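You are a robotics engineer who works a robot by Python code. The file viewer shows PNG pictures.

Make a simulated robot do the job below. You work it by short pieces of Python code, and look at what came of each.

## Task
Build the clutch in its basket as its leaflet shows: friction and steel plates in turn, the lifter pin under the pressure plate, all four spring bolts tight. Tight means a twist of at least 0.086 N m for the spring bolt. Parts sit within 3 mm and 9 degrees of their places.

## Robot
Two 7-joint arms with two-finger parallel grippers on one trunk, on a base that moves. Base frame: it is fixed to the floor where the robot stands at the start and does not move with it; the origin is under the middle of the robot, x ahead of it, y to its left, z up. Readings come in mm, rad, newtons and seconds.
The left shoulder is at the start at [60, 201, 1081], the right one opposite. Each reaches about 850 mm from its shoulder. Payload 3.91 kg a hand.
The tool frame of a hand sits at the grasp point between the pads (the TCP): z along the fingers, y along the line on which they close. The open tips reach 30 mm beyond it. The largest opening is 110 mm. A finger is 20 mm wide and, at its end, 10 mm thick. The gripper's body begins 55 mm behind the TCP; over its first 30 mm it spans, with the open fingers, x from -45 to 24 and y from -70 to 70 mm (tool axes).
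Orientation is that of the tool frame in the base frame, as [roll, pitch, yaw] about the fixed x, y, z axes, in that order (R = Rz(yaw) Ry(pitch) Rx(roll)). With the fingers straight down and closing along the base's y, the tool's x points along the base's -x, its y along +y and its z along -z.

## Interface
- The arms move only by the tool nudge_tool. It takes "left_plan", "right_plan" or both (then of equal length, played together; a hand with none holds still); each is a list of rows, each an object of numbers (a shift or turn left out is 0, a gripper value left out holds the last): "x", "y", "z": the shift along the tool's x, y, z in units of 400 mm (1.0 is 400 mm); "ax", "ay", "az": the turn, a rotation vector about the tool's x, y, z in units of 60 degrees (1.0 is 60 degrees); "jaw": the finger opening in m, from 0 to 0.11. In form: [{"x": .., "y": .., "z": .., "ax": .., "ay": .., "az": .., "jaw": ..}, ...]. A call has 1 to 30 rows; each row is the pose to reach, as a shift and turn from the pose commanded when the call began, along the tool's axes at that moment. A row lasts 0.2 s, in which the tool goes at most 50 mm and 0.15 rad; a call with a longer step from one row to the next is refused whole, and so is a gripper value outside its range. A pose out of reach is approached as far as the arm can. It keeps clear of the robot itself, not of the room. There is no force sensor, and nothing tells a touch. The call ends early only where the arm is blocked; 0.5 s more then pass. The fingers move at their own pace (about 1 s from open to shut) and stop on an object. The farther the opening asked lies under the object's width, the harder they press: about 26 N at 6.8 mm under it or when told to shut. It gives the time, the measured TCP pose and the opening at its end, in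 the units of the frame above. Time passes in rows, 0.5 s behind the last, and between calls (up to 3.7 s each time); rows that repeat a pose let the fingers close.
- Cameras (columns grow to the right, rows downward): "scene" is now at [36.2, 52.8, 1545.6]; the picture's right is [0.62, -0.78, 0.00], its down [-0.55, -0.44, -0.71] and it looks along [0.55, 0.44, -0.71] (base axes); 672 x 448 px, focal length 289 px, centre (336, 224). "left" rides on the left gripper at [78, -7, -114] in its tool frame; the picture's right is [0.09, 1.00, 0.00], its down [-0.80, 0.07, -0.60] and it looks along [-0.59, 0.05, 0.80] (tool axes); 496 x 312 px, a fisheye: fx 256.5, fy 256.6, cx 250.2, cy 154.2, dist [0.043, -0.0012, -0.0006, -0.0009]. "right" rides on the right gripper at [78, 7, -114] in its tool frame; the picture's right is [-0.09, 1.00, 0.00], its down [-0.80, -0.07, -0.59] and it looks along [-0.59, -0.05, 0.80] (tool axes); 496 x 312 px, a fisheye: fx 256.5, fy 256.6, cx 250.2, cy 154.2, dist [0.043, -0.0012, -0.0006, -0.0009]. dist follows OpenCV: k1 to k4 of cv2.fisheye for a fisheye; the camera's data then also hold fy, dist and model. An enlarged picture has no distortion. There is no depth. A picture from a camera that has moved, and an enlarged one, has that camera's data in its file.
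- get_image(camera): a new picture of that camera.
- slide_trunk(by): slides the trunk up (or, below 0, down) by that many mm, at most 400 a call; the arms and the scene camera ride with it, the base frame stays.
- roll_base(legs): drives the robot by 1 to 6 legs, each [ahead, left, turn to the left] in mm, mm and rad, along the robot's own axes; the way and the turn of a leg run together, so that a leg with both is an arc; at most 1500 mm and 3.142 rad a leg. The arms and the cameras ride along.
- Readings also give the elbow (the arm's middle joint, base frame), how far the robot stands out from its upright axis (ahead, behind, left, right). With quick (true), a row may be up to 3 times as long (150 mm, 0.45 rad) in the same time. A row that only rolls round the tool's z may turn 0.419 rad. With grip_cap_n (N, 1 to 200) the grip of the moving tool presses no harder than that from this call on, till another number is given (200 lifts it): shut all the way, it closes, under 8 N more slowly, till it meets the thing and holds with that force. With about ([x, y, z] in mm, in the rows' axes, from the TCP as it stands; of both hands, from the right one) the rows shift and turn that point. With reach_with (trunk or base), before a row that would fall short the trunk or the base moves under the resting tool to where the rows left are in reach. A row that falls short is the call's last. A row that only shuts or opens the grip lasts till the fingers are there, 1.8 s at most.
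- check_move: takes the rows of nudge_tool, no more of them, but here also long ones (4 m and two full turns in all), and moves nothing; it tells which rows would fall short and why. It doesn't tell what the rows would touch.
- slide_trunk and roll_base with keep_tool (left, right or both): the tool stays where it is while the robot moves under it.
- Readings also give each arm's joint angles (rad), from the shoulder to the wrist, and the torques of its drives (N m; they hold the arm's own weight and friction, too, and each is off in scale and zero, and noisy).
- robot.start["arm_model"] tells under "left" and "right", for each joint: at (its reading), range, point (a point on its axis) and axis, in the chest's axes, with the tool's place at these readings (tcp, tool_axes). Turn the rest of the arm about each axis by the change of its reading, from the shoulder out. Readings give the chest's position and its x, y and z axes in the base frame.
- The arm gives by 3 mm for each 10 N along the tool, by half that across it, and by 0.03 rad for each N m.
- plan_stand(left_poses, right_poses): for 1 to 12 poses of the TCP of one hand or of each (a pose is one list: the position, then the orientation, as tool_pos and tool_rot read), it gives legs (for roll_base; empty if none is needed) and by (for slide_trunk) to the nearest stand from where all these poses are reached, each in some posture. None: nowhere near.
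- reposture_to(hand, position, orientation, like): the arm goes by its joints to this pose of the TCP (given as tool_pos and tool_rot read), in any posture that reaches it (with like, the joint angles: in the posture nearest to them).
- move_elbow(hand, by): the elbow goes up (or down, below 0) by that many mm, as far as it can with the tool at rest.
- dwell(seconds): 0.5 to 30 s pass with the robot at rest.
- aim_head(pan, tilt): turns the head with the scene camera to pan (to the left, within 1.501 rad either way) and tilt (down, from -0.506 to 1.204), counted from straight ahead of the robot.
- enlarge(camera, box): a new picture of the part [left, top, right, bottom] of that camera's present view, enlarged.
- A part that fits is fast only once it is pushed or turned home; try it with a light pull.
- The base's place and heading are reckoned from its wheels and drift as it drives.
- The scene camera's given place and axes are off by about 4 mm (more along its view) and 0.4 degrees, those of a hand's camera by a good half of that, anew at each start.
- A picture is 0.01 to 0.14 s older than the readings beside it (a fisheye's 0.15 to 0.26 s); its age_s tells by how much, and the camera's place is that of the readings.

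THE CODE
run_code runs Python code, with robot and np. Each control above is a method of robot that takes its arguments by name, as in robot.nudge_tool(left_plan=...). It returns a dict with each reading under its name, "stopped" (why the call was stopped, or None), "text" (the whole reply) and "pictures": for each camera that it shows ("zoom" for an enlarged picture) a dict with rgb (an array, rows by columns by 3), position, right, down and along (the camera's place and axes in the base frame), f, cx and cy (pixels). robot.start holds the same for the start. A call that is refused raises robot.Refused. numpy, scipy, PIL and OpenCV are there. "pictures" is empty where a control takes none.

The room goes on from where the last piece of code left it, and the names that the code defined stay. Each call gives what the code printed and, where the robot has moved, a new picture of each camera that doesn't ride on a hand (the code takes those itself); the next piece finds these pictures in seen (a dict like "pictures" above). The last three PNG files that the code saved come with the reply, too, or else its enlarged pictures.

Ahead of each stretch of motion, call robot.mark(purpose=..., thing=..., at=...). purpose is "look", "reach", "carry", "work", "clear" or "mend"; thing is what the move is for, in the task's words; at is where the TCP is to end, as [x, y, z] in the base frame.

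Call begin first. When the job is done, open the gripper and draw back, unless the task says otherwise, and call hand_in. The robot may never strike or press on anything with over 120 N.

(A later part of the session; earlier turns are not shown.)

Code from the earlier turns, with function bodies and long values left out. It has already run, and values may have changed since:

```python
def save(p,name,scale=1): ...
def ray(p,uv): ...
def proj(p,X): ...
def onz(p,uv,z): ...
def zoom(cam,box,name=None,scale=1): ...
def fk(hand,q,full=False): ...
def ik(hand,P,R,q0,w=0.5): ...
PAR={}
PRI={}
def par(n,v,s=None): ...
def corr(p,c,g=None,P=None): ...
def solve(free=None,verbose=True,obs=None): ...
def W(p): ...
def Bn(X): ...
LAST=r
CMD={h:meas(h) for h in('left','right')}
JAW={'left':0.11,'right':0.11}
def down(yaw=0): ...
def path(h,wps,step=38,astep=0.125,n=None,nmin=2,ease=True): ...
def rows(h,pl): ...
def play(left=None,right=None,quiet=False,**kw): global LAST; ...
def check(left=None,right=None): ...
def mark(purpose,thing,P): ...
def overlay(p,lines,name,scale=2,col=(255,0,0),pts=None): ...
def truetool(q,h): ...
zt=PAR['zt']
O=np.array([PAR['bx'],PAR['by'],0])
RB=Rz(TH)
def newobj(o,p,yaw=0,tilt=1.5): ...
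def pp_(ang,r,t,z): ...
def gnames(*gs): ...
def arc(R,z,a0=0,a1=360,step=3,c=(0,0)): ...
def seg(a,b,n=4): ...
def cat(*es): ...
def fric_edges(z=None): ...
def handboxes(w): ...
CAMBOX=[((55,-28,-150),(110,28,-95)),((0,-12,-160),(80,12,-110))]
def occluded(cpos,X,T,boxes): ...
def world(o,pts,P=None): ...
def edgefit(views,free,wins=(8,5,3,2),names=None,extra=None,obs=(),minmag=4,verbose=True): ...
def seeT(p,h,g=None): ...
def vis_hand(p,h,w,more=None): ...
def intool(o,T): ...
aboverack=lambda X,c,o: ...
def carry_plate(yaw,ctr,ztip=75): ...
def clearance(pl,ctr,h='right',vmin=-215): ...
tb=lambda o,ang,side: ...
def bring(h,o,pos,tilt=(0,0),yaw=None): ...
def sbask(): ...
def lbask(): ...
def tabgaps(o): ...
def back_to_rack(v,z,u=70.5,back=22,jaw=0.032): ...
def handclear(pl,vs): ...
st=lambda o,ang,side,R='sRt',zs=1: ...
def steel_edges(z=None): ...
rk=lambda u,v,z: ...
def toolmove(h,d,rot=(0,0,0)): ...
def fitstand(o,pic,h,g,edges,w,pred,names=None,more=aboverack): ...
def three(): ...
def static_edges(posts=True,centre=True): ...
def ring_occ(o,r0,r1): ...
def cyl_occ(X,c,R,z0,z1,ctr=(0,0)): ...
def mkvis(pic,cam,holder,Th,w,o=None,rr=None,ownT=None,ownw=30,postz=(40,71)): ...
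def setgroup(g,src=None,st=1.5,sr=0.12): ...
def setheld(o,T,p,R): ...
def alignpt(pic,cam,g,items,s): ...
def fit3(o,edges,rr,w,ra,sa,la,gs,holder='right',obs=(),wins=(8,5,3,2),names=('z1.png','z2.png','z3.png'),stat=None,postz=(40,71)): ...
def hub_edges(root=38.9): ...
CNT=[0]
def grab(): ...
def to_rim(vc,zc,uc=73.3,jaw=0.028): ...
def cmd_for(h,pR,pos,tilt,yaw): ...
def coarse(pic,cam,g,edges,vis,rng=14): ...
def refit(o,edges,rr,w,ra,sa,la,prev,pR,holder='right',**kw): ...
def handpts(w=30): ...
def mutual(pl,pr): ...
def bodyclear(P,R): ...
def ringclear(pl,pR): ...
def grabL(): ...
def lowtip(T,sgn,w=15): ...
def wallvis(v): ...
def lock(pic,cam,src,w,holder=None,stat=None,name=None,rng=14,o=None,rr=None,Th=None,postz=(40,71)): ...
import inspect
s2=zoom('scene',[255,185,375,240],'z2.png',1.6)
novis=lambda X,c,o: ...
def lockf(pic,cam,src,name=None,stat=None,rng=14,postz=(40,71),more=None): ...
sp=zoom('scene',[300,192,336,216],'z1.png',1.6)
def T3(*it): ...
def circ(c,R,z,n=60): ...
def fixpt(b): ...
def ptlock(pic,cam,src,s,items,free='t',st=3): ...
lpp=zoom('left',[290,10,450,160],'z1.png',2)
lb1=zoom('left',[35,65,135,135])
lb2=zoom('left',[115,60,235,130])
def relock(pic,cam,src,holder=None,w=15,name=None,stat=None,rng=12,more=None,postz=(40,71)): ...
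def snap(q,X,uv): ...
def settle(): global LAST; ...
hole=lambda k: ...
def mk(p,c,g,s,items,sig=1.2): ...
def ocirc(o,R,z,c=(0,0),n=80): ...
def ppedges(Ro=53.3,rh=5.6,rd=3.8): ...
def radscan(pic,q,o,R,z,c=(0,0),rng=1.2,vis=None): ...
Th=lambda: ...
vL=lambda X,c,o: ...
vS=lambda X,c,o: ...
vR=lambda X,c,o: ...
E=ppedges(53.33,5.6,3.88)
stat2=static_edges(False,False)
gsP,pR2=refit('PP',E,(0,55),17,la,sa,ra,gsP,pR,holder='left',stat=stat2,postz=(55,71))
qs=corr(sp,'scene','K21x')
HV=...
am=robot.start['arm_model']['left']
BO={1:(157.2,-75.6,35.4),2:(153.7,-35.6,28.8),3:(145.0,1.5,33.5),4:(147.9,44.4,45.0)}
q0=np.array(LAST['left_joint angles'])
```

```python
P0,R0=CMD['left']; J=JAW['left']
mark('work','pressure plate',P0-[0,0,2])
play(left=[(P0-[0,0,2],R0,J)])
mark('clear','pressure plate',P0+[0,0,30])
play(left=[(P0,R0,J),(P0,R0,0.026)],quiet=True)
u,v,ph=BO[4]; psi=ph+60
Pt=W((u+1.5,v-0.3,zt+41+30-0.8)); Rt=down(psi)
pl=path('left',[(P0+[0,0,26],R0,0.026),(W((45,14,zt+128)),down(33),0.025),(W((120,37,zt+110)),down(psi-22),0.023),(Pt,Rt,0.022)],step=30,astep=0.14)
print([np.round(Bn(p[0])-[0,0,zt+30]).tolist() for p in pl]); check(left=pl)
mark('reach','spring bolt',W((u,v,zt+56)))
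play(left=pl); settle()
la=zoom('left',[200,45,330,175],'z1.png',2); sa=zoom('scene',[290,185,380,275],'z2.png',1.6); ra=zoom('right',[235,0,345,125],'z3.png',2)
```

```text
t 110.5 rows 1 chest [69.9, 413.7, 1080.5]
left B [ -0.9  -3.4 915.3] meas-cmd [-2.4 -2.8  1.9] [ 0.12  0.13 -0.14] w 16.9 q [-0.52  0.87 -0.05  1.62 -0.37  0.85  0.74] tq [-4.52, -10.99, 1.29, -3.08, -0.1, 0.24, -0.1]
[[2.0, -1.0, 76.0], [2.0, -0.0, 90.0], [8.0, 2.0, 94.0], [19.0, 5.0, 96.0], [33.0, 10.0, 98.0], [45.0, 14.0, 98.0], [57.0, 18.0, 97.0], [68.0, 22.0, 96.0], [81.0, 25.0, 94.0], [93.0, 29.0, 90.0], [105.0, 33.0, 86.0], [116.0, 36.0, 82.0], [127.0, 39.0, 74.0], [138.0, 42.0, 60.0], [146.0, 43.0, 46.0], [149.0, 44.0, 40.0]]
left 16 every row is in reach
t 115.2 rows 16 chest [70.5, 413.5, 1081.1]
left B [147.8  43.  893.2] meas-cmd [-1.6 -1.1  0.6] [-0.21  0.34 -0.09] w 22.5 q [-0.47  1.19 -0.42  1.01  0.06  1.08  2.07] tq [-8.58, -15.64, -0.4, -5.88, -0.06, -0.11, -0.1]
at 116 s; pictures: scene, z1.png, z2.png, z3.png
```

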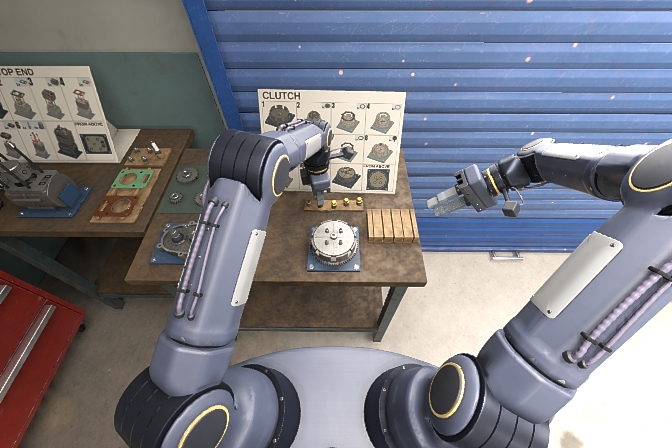

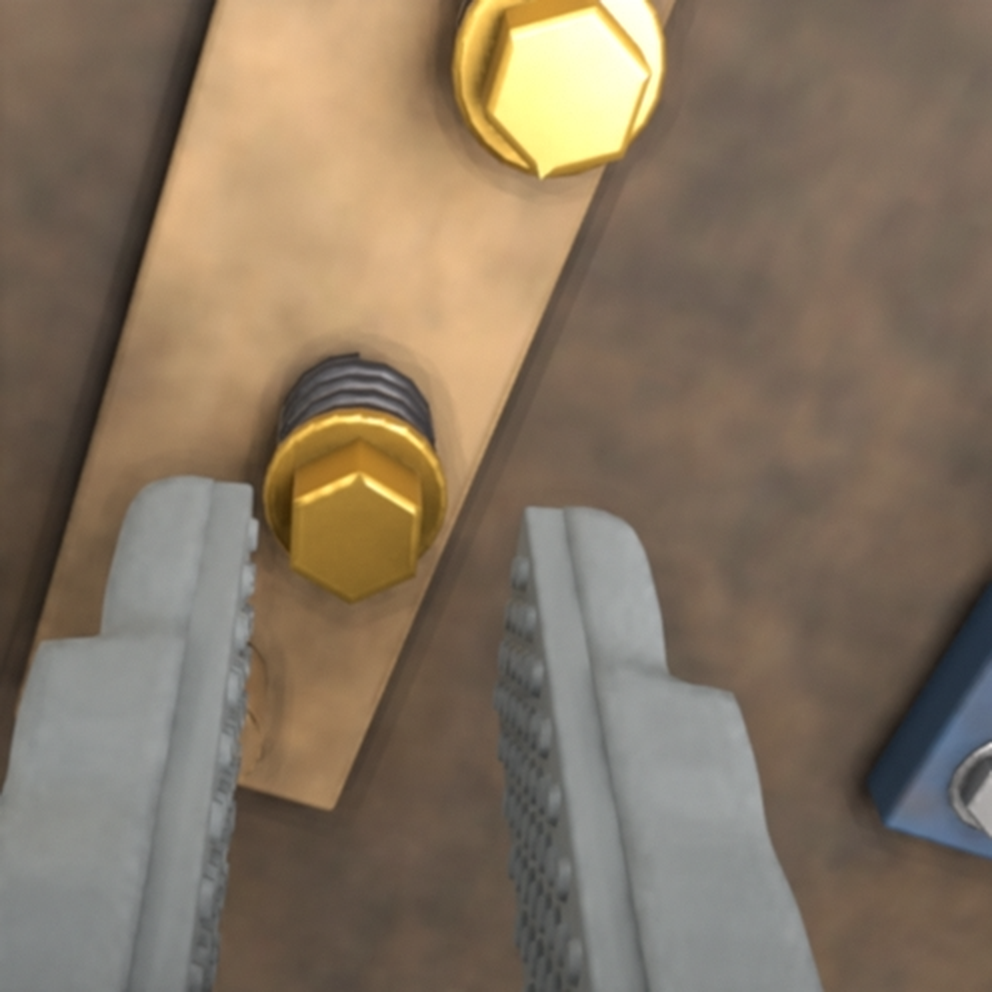

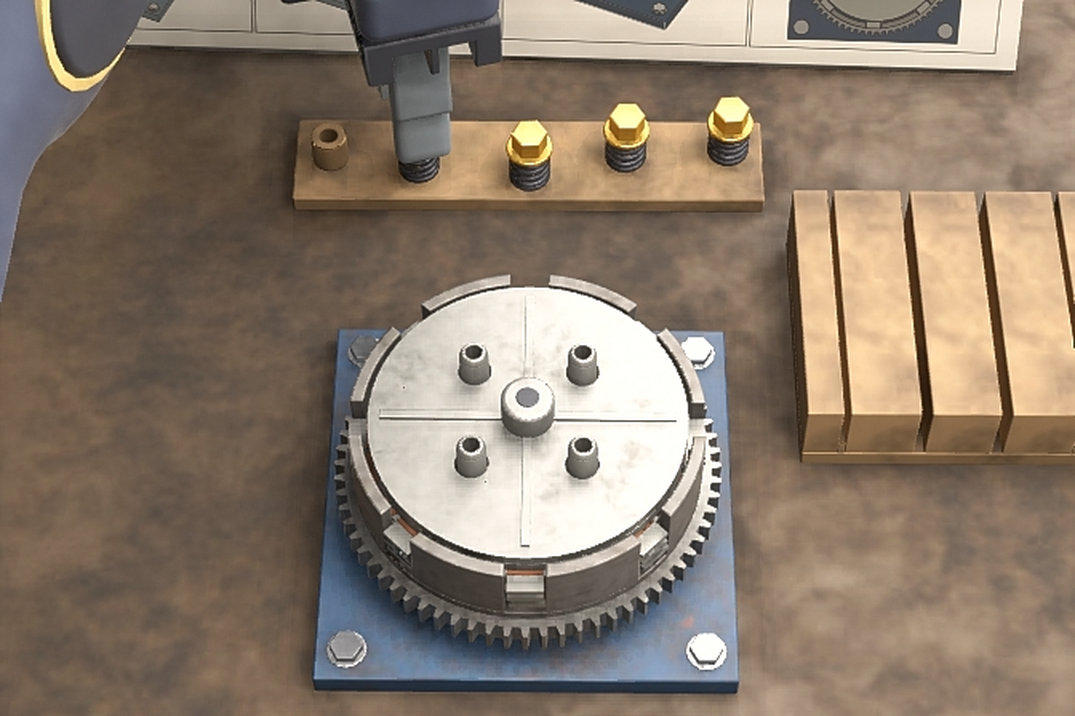

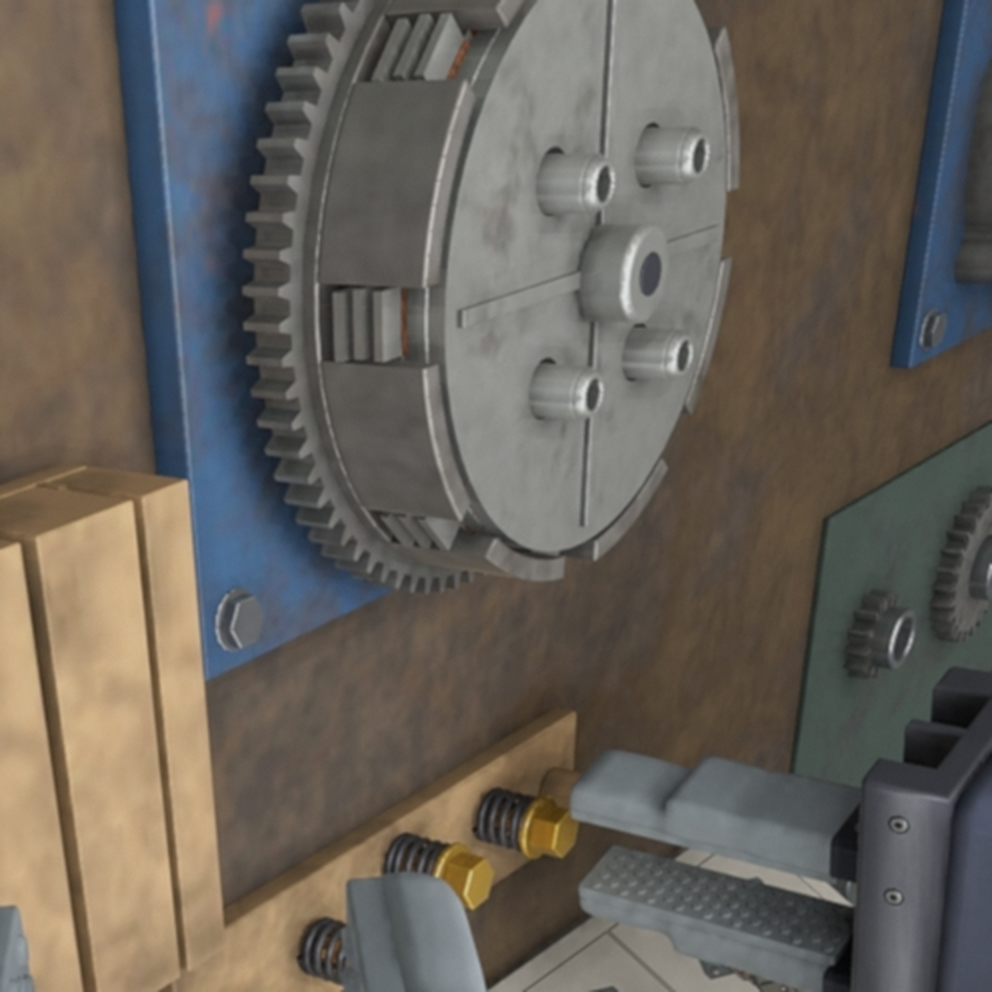

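```python
ra2=zoom('right',[235,0,345,85])
newobj('PP',(0,-0.35,60.15),-0.2,0.3)
def stat3():
    S_=static_edges(True,False); X=(world('PP',E[0])-O)@RB-[0,0,zt]; ok=(np.hypot(X[:,0],X[:,1])>50)|(np.hypot(X[:,0],X[:,1])<6)
    return cat(S_,(X[ok],E[1][ok]))
ST3=stat3()
bossocc=lambda X,c,o:~(cyl_occ(X,c,8.8,60.5,71.5)|((X[:,2]<zt+59.9)&cyl_occ(X,c,53.5,60,60.2)))
gR=lockf(ra2,'right',gsP[2],stat=ST3,postz=(60,71),more=bossocc)
rz=zoom('right',[287,88,315,116])
qr=corr(rz,'right',gR)
vs=[(359,473),(417,513),(415,575),(351,604),(291,567),(294,504)]
ql=corr(la,'left'); T=truetool(ql,'left')
setgroup('Lb',None,3)
oB=mk(la,'left','Lb',2,[(fixpt((147.9,44.4,33.0)),np.mean(vs,0)),(fixpt((145.0,1.5,33.0)),(569,88)),(fixpt((133.7,92.9,7.2)),(333,808))])
solve(gnames('Lb')[:3],obs=[oB]); ql=corr(la,'left','Lb'); T=truetool(ql,'left'); print(Bn(T[0])-[0,0,zt])
X=np.array([onz(ql,np.array(v)/2,zt+33.0) for v in vs]); Xt=(X-T[0])@T[1]; c=Xt.mean(0); d=Xt-c
print('in tool',c,np.hypot(d[:,0],d[:,1]).round(2),np.degrees(np.arctan2(d[:,1],d[:,0])).round(1))
def hexl(c,R,z,ph): return [W((c[0]+R*np.cos(np.radians(ph+60*i)),c[1]+R*np.sin(np.radians(ph+60*i)),zt+z)) for i in range(7)]
c=BO[4]; Ls=[hexl(c,6.93,33,45),hexl(c,6.93,25,45),circ(c,8.7,25),circ(c,8.7,23.2),circ(c,8,7.2)]
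overlay(qr,Ls,'z1.png',2); overlay(ql,Ls,'z2.png',2); save(rz,'z3.png',2)
```

```text
K32x/None n=292 med=0.43px

Lb 3 rms 3.01 max 6.0 at 2
[145.302  45.702  70.3  ]
in tool [ 1.331 -2.315 37.296] [6.75 6.39 6.73 6.74 6.6  6.62] [  -1.    59.5  117.8  178.4 -120.   -61.3]
at 116 s; pictures: z1.png, z2.png, z3.png
```

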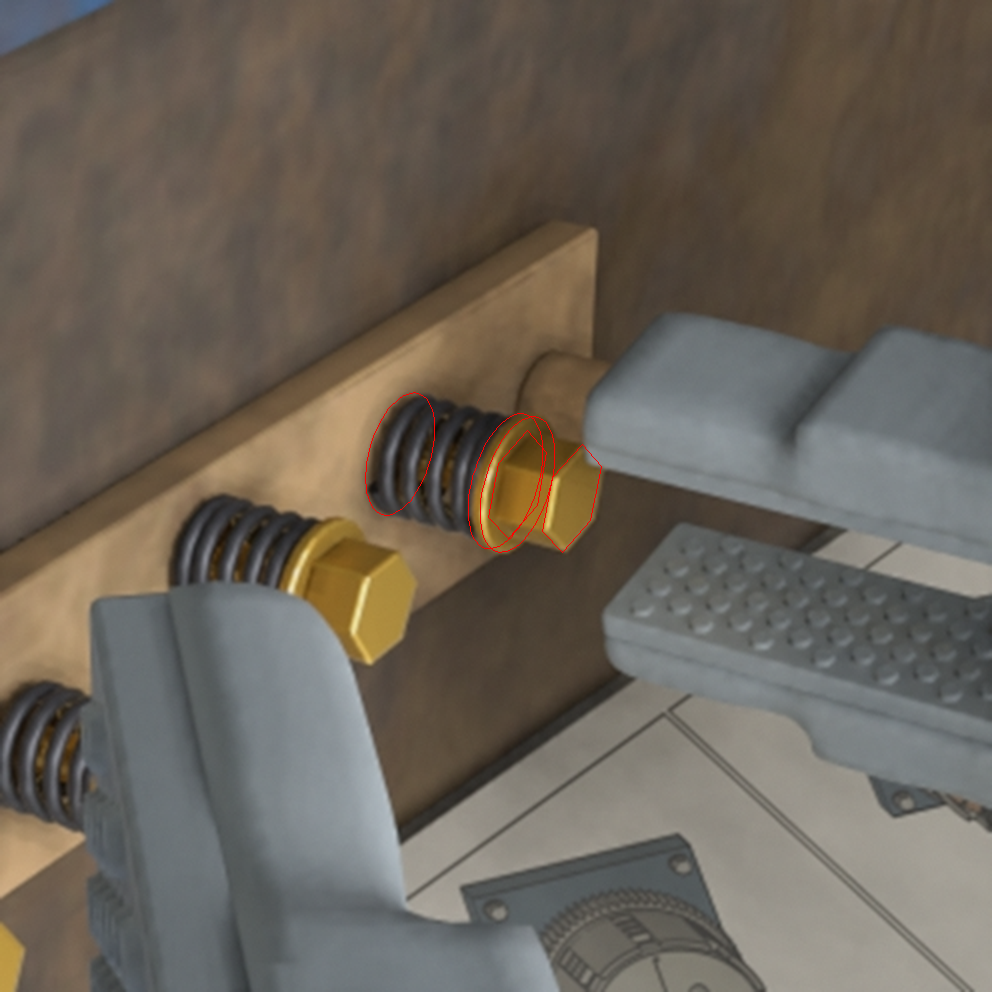

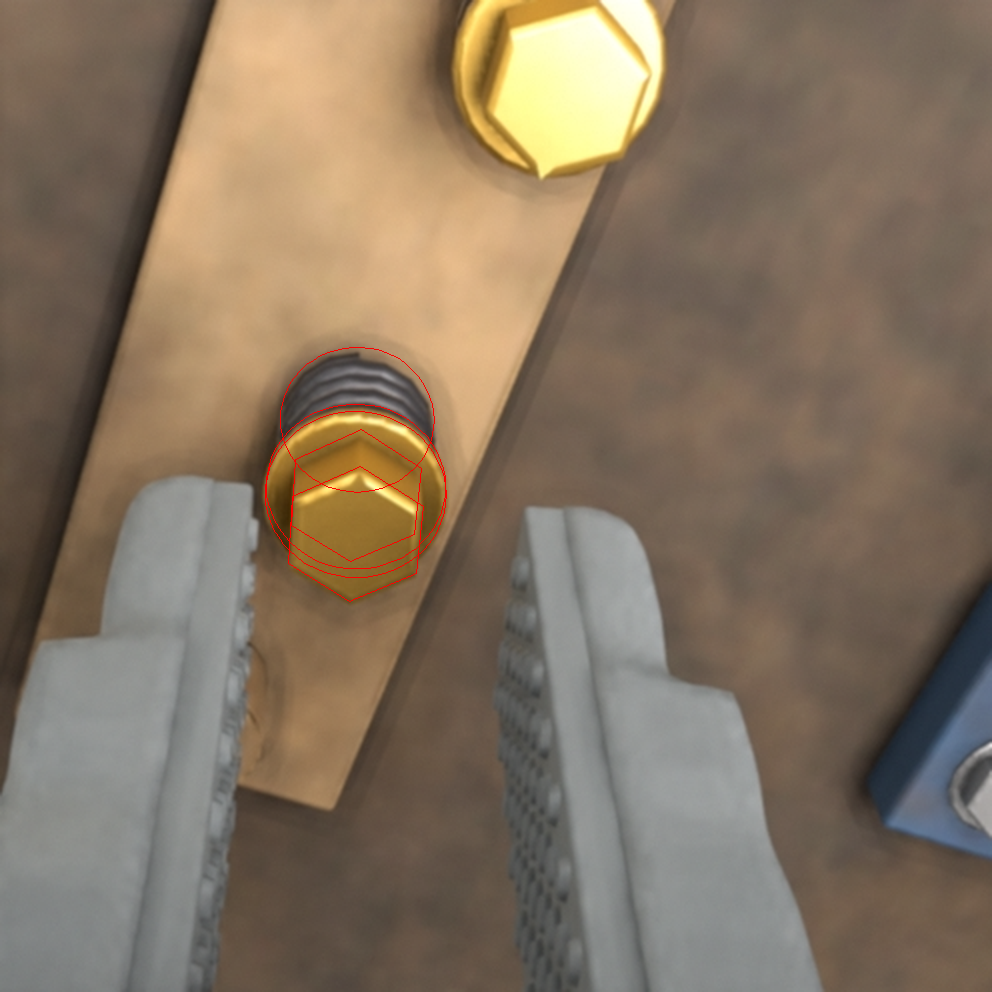

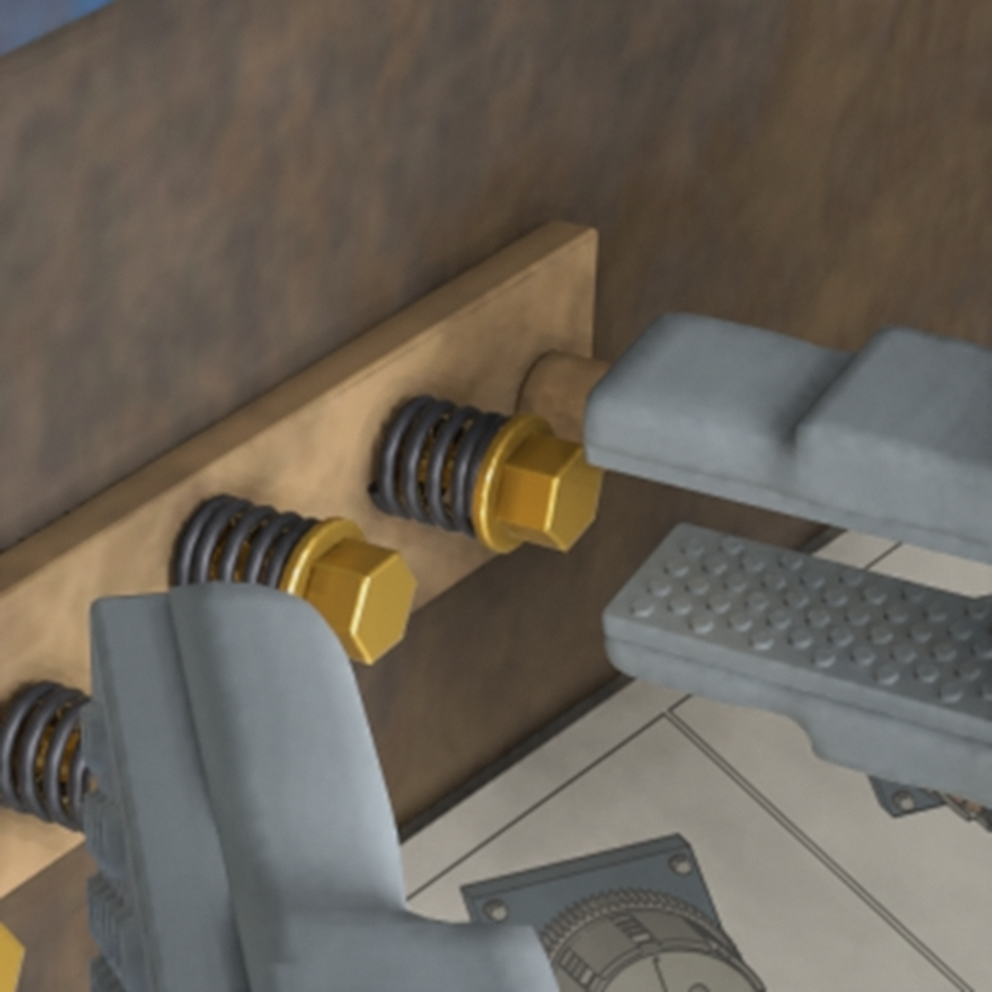

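```python
for a,b in(((252,487),(605,615)),((527,507),(588,462))):
    t,r=T3((ql,a,2),(qr,b,2)); print(t,r,(W(t+[0,0,zt])-T[0])@T[1])
```

```text
[159.21  38.66  42.  ] [0.08, 0.08] [ 10.288 -11.745  28.287]
[136.2   32.6   41.87] [0.02, 0.02] [10.278 12.049 28.495]
at 116 s; pictures: none, as the robot has not moved
```

```python
def relbolt(lpic,uvl,rpic,gR_,uvr,corners,B0,w,sl=2,sr=2,h='left',oc='right'):
    CNT[0]+=1; g=f'K{CNT[0]}x'; setgroup(g,None,3)
    par('Bx',B0[0],0.7); par('By',B0[1],0.7); par('Bz',B0[2],0.4)
    Bf=lambda P:W((P['Bx'],P['By'],zt+P['Bz']))
    def cf(sx,sy):
        def f(P):
            T=truetool(corr(lpic,h,g,P),h); return T[0]+T[1]@[10*sx,sy*(w/2+0.7),30]
        return f
    obs=[mk(lpic,h,g,sl,[(Bf,uvl)]),mk(rpic,oc,gR_,sr,([(Bf,uvr)] if uvr else [])+[(cf(*s),uv) for s,uv in corners])]
    solve(gnames(g)[:3]+['Bx','By','Bz'],obs=obs); T=seeT(lpic,h,g); p=T[1].T@(Bf(PAR)-T[0])
    print('tool',(Bn(T[0])-[0,0,zt]).round(2),'bolt',(Bn(Bf(PAR))-[0,0,zt]).round(2),'in tool',p.round(2)); return p,g
p,g=relbolt(la,np.mean(vs,0),rz,gR,(573,497),[((1,-1),(605,615)),((1,1),(588,462))],(147.9,44.4,33),22.5)
print(proj(corr(la,'left',g),[seeT(la,'left',g)[0]+seeT(la,'left',g)[1]@[10,s*11.95,30] for s in(-1,1)])*2)
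```

```text
K33x 1 rms 1.09 max 1.4 at 0
K32x 3 rms 0.94 max 1.4 at 0
tool [145.23  45.1   71.98] bolt [147.56  44.79  33.07] in tool [ 0.76 -2.36 38.9 ]
[[250.224 480.365]
 [524.438 502.364]]
at 116 s; pictures: none, as the robot has not moved
```

```python
Pg,Rg=toolmove('left',(0.8,-2.36,14.3),(0,0,-0.7))
pl=[(Pg+[0,0,8],Rg,0.022),(Pg+[0,0,2.5],Rg,0.022),(Pg,Rg,0.022),(Pg,Rg,0.003)]
mark('reach','spring bolt',Pg)
play(left=pl)
la=zoom('left',[215,90,285,160],'z1.png',2); rz=zoom('right',[287,88,315,116],'z2.png',2)
```

```text
t 117.3 rows 4 chest [70.5, 413.5, 1081.1]
left B [151.8  42.5 877.8] meas-cmd [-0.1 -1.5 -0.5] [-0.05 -0.05 -0.05] w 11.0 q [-0.46  1.23 -0.42  0.99  0.07  1.06  2.08] tq [-8.35, -14.91, 0.02, -6.5, -0.04, 0.06, -0.05]
at 117 s; pictures: scene, z1.png, z2.png
```

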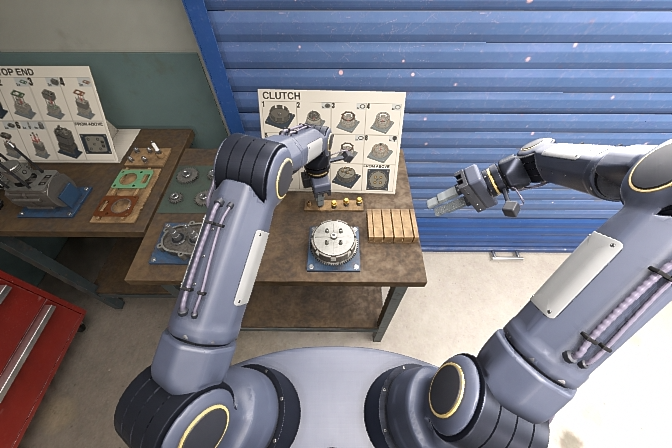

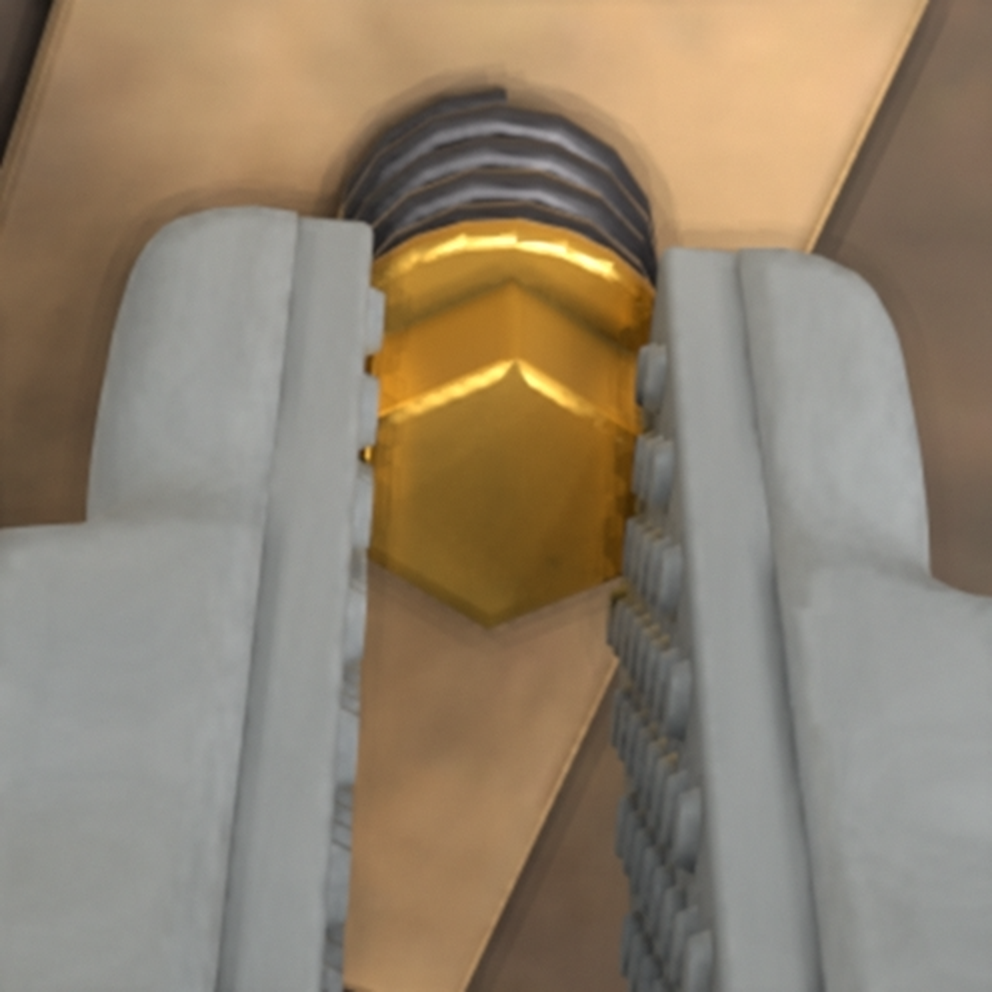

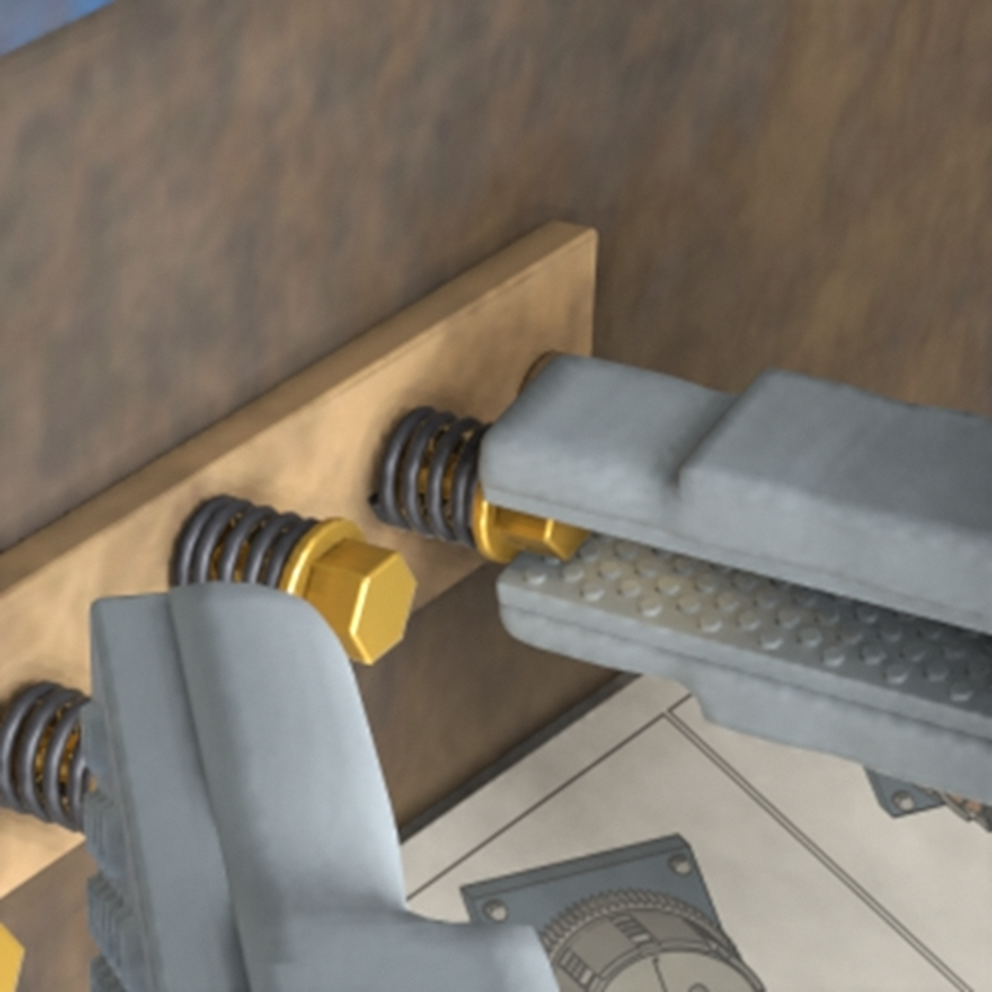

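```python
la_b0=la
hc=np.array([PAR['HB_x'],PAR['HB_y']]); POST={k:hc+np.array(pp_(45+90*k+PAR['HB_a'],PAR['pr'],0,0))[:2] for k in range(4)}; print(POST)
P0,R0=CMD['left']; pk=POST[0]
Pt=W((pk[0]+3.0,pk[1]-0.5,zt+101.5+30-1.2)); Rt=down(125)
pl=path('left',[(P0+[0,0,22],R0),(W((130,41,zt+112)),down(110)),(W((70,29,zt+143)),down(119)),(W((30,20,zt+141)),Rt),(Pt,Rt)],step=28)
print([np.round(Bn(p[0])-[0,0,zt+30]).tolist() for p in pl]); check(left=pl)
mark('carry','spring bolt',W((pk[0],pk[1],zt+115)))
play(left=pl); settle()
la=zoom('left',[140,0,370,215],'z1.png',2); sa=zoom('scene',[300,210,370,272],'z2.png',1.6); ra=zoom('right',[235,0,345,85],'z3.png',2)
```

```text
{0: array([18.629, 18.332]), 1: array([-17.89 ,  18.359]), 2: array([-17.918, -18.16 ]), 3: array([ 18.602, -18.188])}
[[152.0, 44.0, 35.0], [151.0, 44.0, 54.0], [136.0, 42.0, 76.0], [117.0, 39.0, 93.0], [94.0, 34.0, 107.0], [69.0, 29.0, 113.0], [43.0, 23.0, 112.0], [27.0, 19.0, 109.0], [22.0, 18.0, 100.0]]
left 9 every row is in reach
t 119.5 rows 9 chest [70.2, 413.3, 1081.1]
left B [ 19.5  19.  952.8] meas-cmd [-2.2  1.2  0.1] [-0.03  0.44 -0.04] w 11.0 q [-0.8   0.88 -0.54  1.56  0.12  0.93  2.49] tq [-6.14, -11.74, -0.6, -5.41, 0.0, -0.07, -0.13]
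at 120 s; pictures: scene, z1.png, z2.png, z3.png
```

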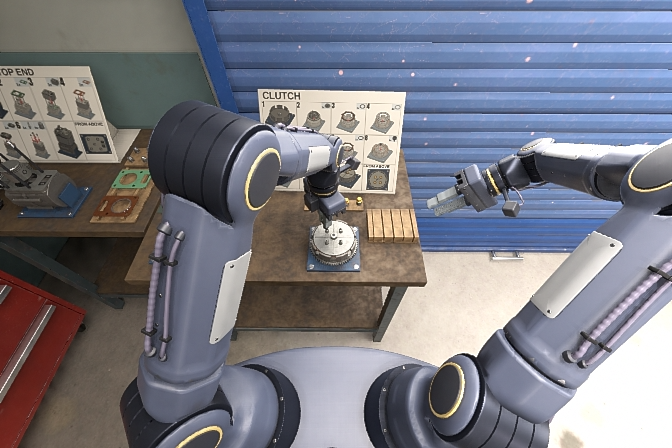

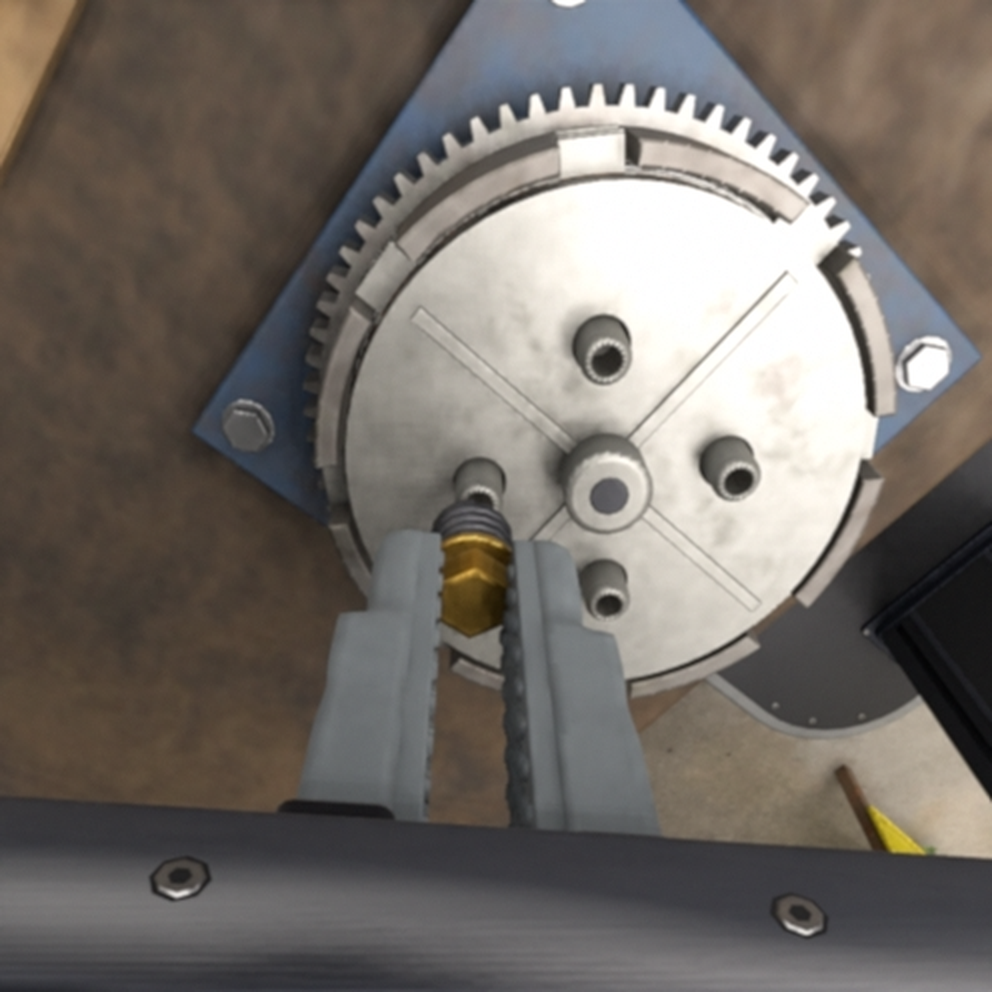

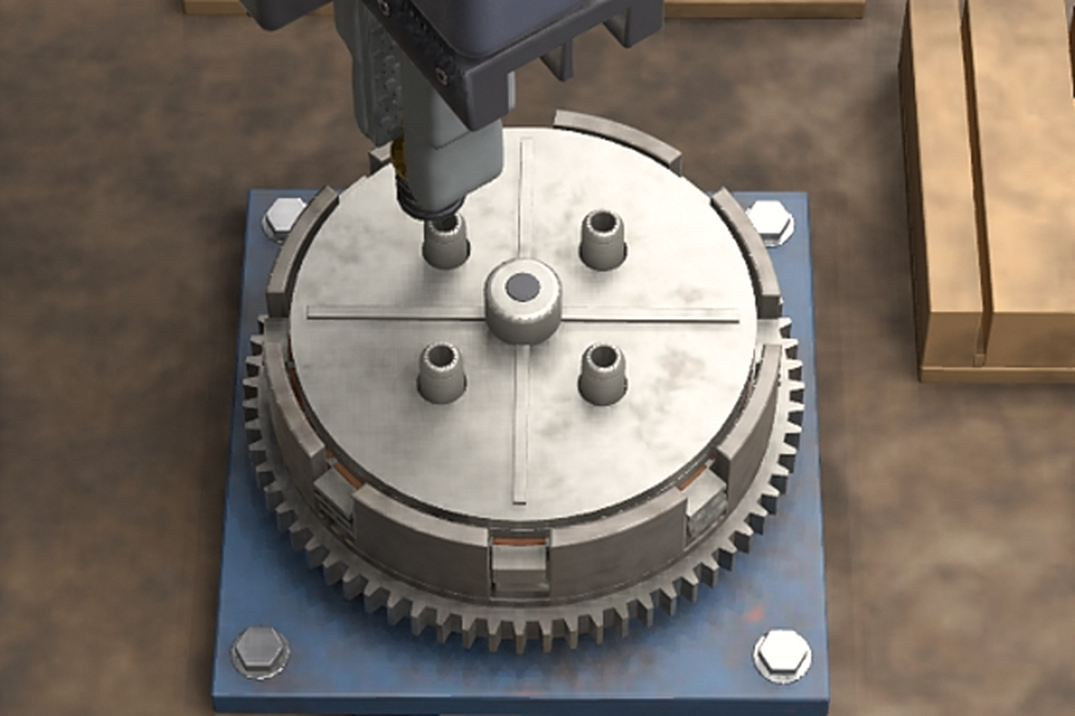

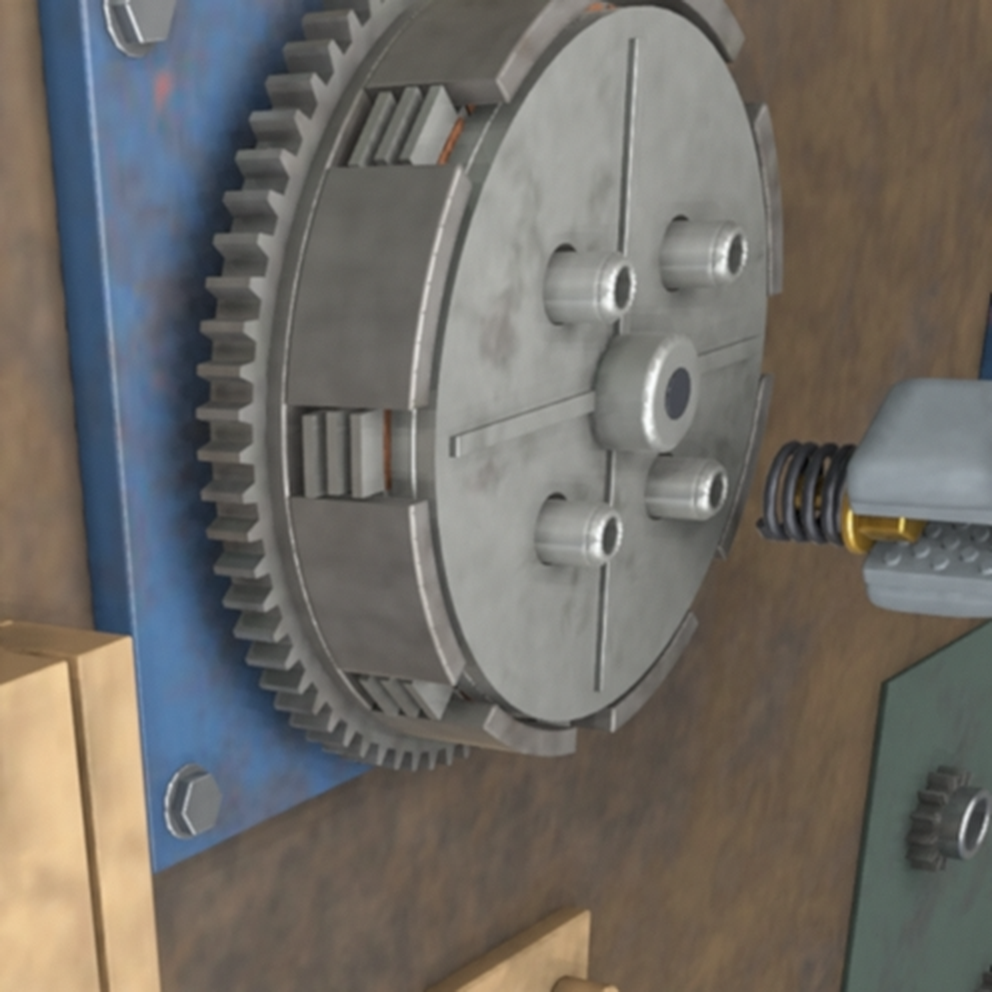

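```python
def lockall(la,sa,ra,prev,w=11,more=None,holder='left',other='right',names=(None,None,None)):
    m=(lambda X,c,o:bossocc(X,c,o)&more(X,c,o)) if more else bossocc
    a=relock(la,holder,prev[0],holder,w,names[0],ST3,24,m,(60,71))
    b=relock(sa,'scene',prev[1],holder,w,names[1],ST3,10,m,(60,71)) if sa is not None else prev[1]
    c=relock(ra,other,prev[2],holder,w,names[2],ST3,10,m,(60,71)) if ra is not None else prev[2]
    return a,b,c
setgroup('Lz',None,2)
gB=lockall(la,sa,ra,('Lz',gsP[1],gR))
T=seeT(la,'left',gB[0]); print(Bn(T[0])-[0,0,zt],np.round(RB.T@T[1],4))
lz=zoom('left',[215,90,285,160]); sz_=zoom('scene',[318,216,340,236]); rz=zoom('right',[305,30,340,60])
def boltlines(Ptop,Rb,ph=0):
    """Rb: columns x,y,z(up)"""
    f=lambda L:[Ptop+Rb@np.array(p) for p in L]; a=np.linspace(0,2*np.pi,50)
    ci=lambda R,z:f(np.c_[R*np.cos(a),R*np.sin(a),np.full(50,z)])
    hx=lambda R,z:f([(R*np.cos(np.radians(ph+60*i)),R*np.sin(np.radians(ph+60*i)),z) for i in range(7)])
    return [hx(6.7,0),hx(6.8,-7),ci(8.65,-7.3),ci(8.65,-8.6),ci(7.8,-24.6)]
ql=corr(lz,'left',gB[0]); qs=corr(sz_,'scene',gB[1]); qr=corr(rz,'right',gB[2])
c=np.mean([(515,358),(490,630)],0)
o,d=ray(ql,c/2); zt_=24.4
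s=(zt_-(o-T[0])@T[1][:,2])/(d@T[1][:,2]); Pb=o+d*s; print('in tool',T[1].T@(Pb-T[0]),Bn(Pb)-[0,0,zt])
Rb=T[1]@np.diag([1,-1,-1.])
Ls=boltlines(Pb,Rb)+[circ(POST[0],3.15,71.4),circ(POST[0],5.05,69)]
overlay(ql,Ls,'z1.png',2); overlay(qs,Ls,'z2.png',1.6); overlay(qr,Ls,'z3.png',2)
```

```text
K34x/None n=279 med=0.44px

K35x/None n=289 med=0.41px

K36x/None n=289 med=0.44px

[ 18.169  21.094 130.23 ] [[ 0.571 -0.821 -0.004]
 [-0.821 -0.571 -0.003]
 [ 0.001  0.005 -1.   ]]
in tool [-0.286  0.253 24.4  ] [ 17.712  21.104 105.832]
at 120 s; pictures: z1.png, z2.png, z3.png
```

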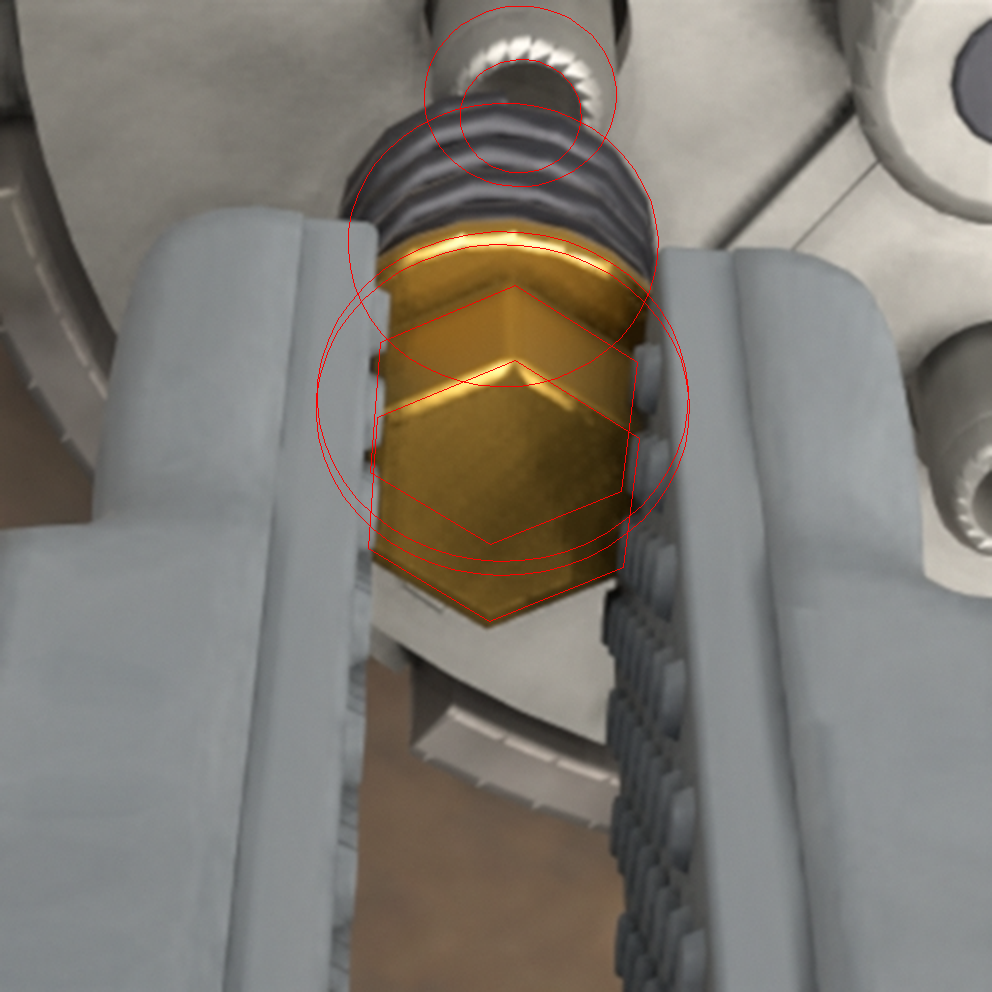

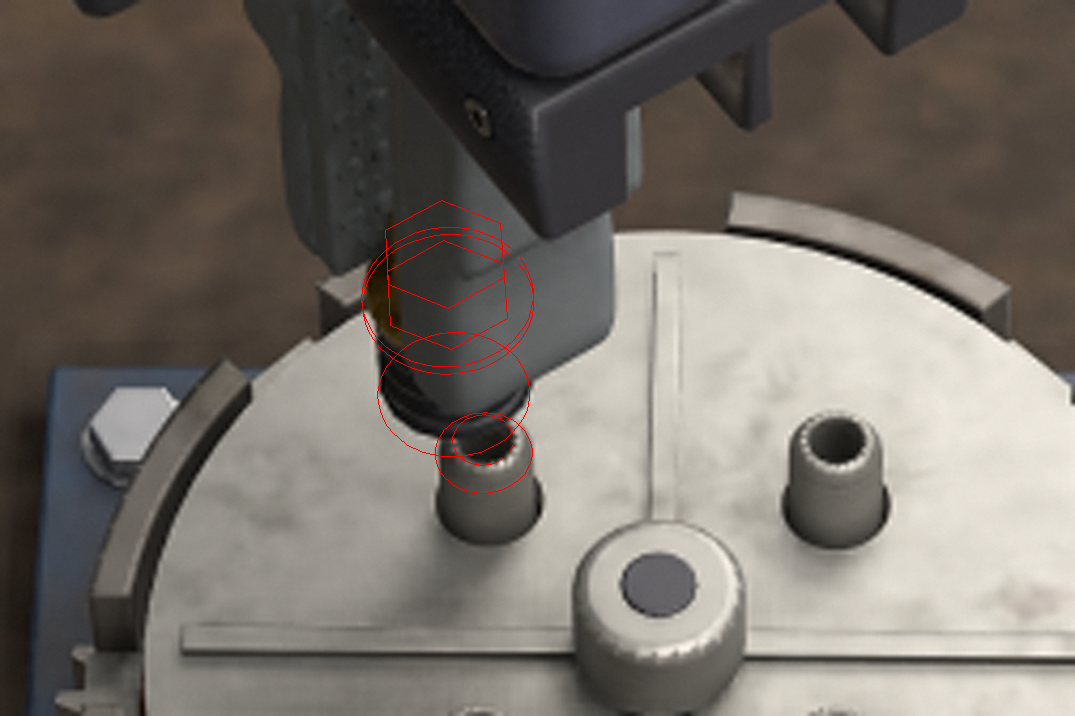

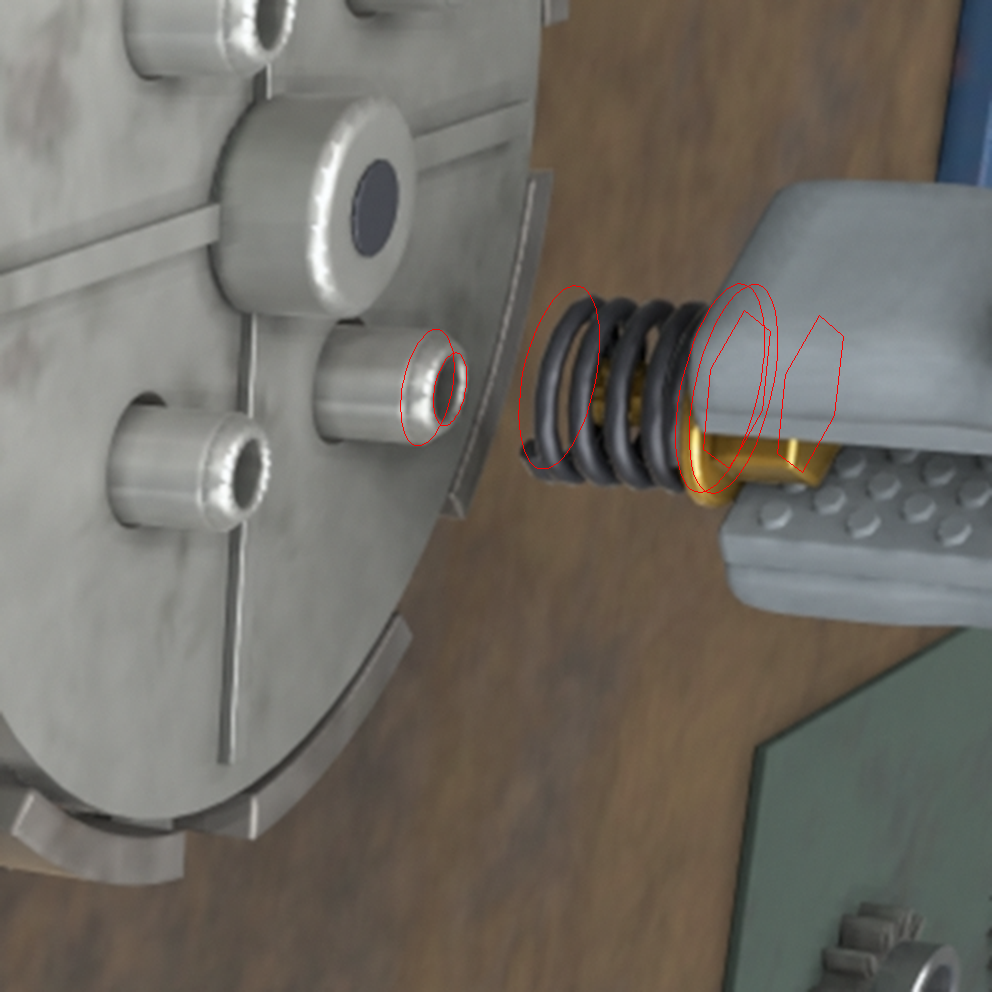

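```python
postE=cat(*[arc(3.15,PAR['pz'],step=20,c=np.array(pp_(45+90*k,PAR['pr'],0,0))[:2]) for k in range(4)])
ppE=cat(arc(53.33,0,step=4),arc(3.88,PAR['bz'],step=20))
def visf(pic,cam,g,Th,w,holder='left',more=None):
    def f(X,c,o):
        ok=~occluded(c,X,Th(),handboxes(w)+(CAMBOX if cam!=holder else []))
        if cam in('left','right') and cam!=holder: ok&=~occluded(c,X,seeT(pic,cam,g),handboxes(30))
        if o in(None,'PP','HB'):
            low=X[:,2]<zt+12; ok&=~(low&(cyl_occ(X,c,68,20,32)|cyl_occ(X,c,61,32,60))); ok&=bossocc(X,c,o)
            for k in range(4): ok&=~cyl_occ(X,c,5.6,60,71,POST[k])
            if more: ok&=more(X,c,o)
        return ok
    return f
Th=lambda:seeT(la,'left',gB[0])
def heldocc(X,c,o): 
    b=Bn(Th()[0]); return ~cyl_occ(X,c,9.5,b[2]-zt-51,b[2]-zt-24,b[:2])
ES=[(None,stat2),('HB',postE),('PP',ppE)]
views=[(p,c,g,ES,visf(p,c,g,Th,11,more=heldocc)) for p,c,g in((la,'left',gB[0]),(sa,'scene',gB[1]),(ra,'right',gB[2]))]
for n in('HB_x','HB_y','HB_a','HB_z'): PRI[n]=(PAR[n],0.5)
edgefit(views,gnames(*gB)+['HB_x','HB_y','HB_a','HB_z','PP_x','PP_y','PP_z'],wins=(5,3,2,2),names=['z1.png','z2.png','z3.png'])
for g in gB: print([round(PAR[n],2) for n in gnames(g)])
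print(Bn(Th()[0])-[0,0,zt])
```

```text
K34x/None n=153 med=0.44px; K34x/HB n=48 med=0.65px; K34x/PP n=84 med=0.48px; K35x/None n=167 med=0.26px; K35x/HB n=54 med=0.59px; K35x/PP n=86 med=0.48px; K36x/None n=141 med=0.50px; K36x/HB n=67 med=0.53px; K36x/PP n=106 med=0.25px
HB_x=0.57±0.06, HB_y=0.13±0.06, HB_a=0.24±0.11, HB_z=35.64±0.07, PP_x=0.13±0.05, PP_y=-0.18±0.05, PP_z=59.97±0.06
[-1.94, -0.48, 0.87, -0.2, -0.08, -0.06]
[0.3, -0.49, 0.67, 0.06, 0.02, -0.0]
[3.76, -2.57, 2.14, 0.1, 0.16, 0.22]
[ 18.218  21.252 130.143]
at 120 s; pictures: z1.png, z2.png, z3.png
```

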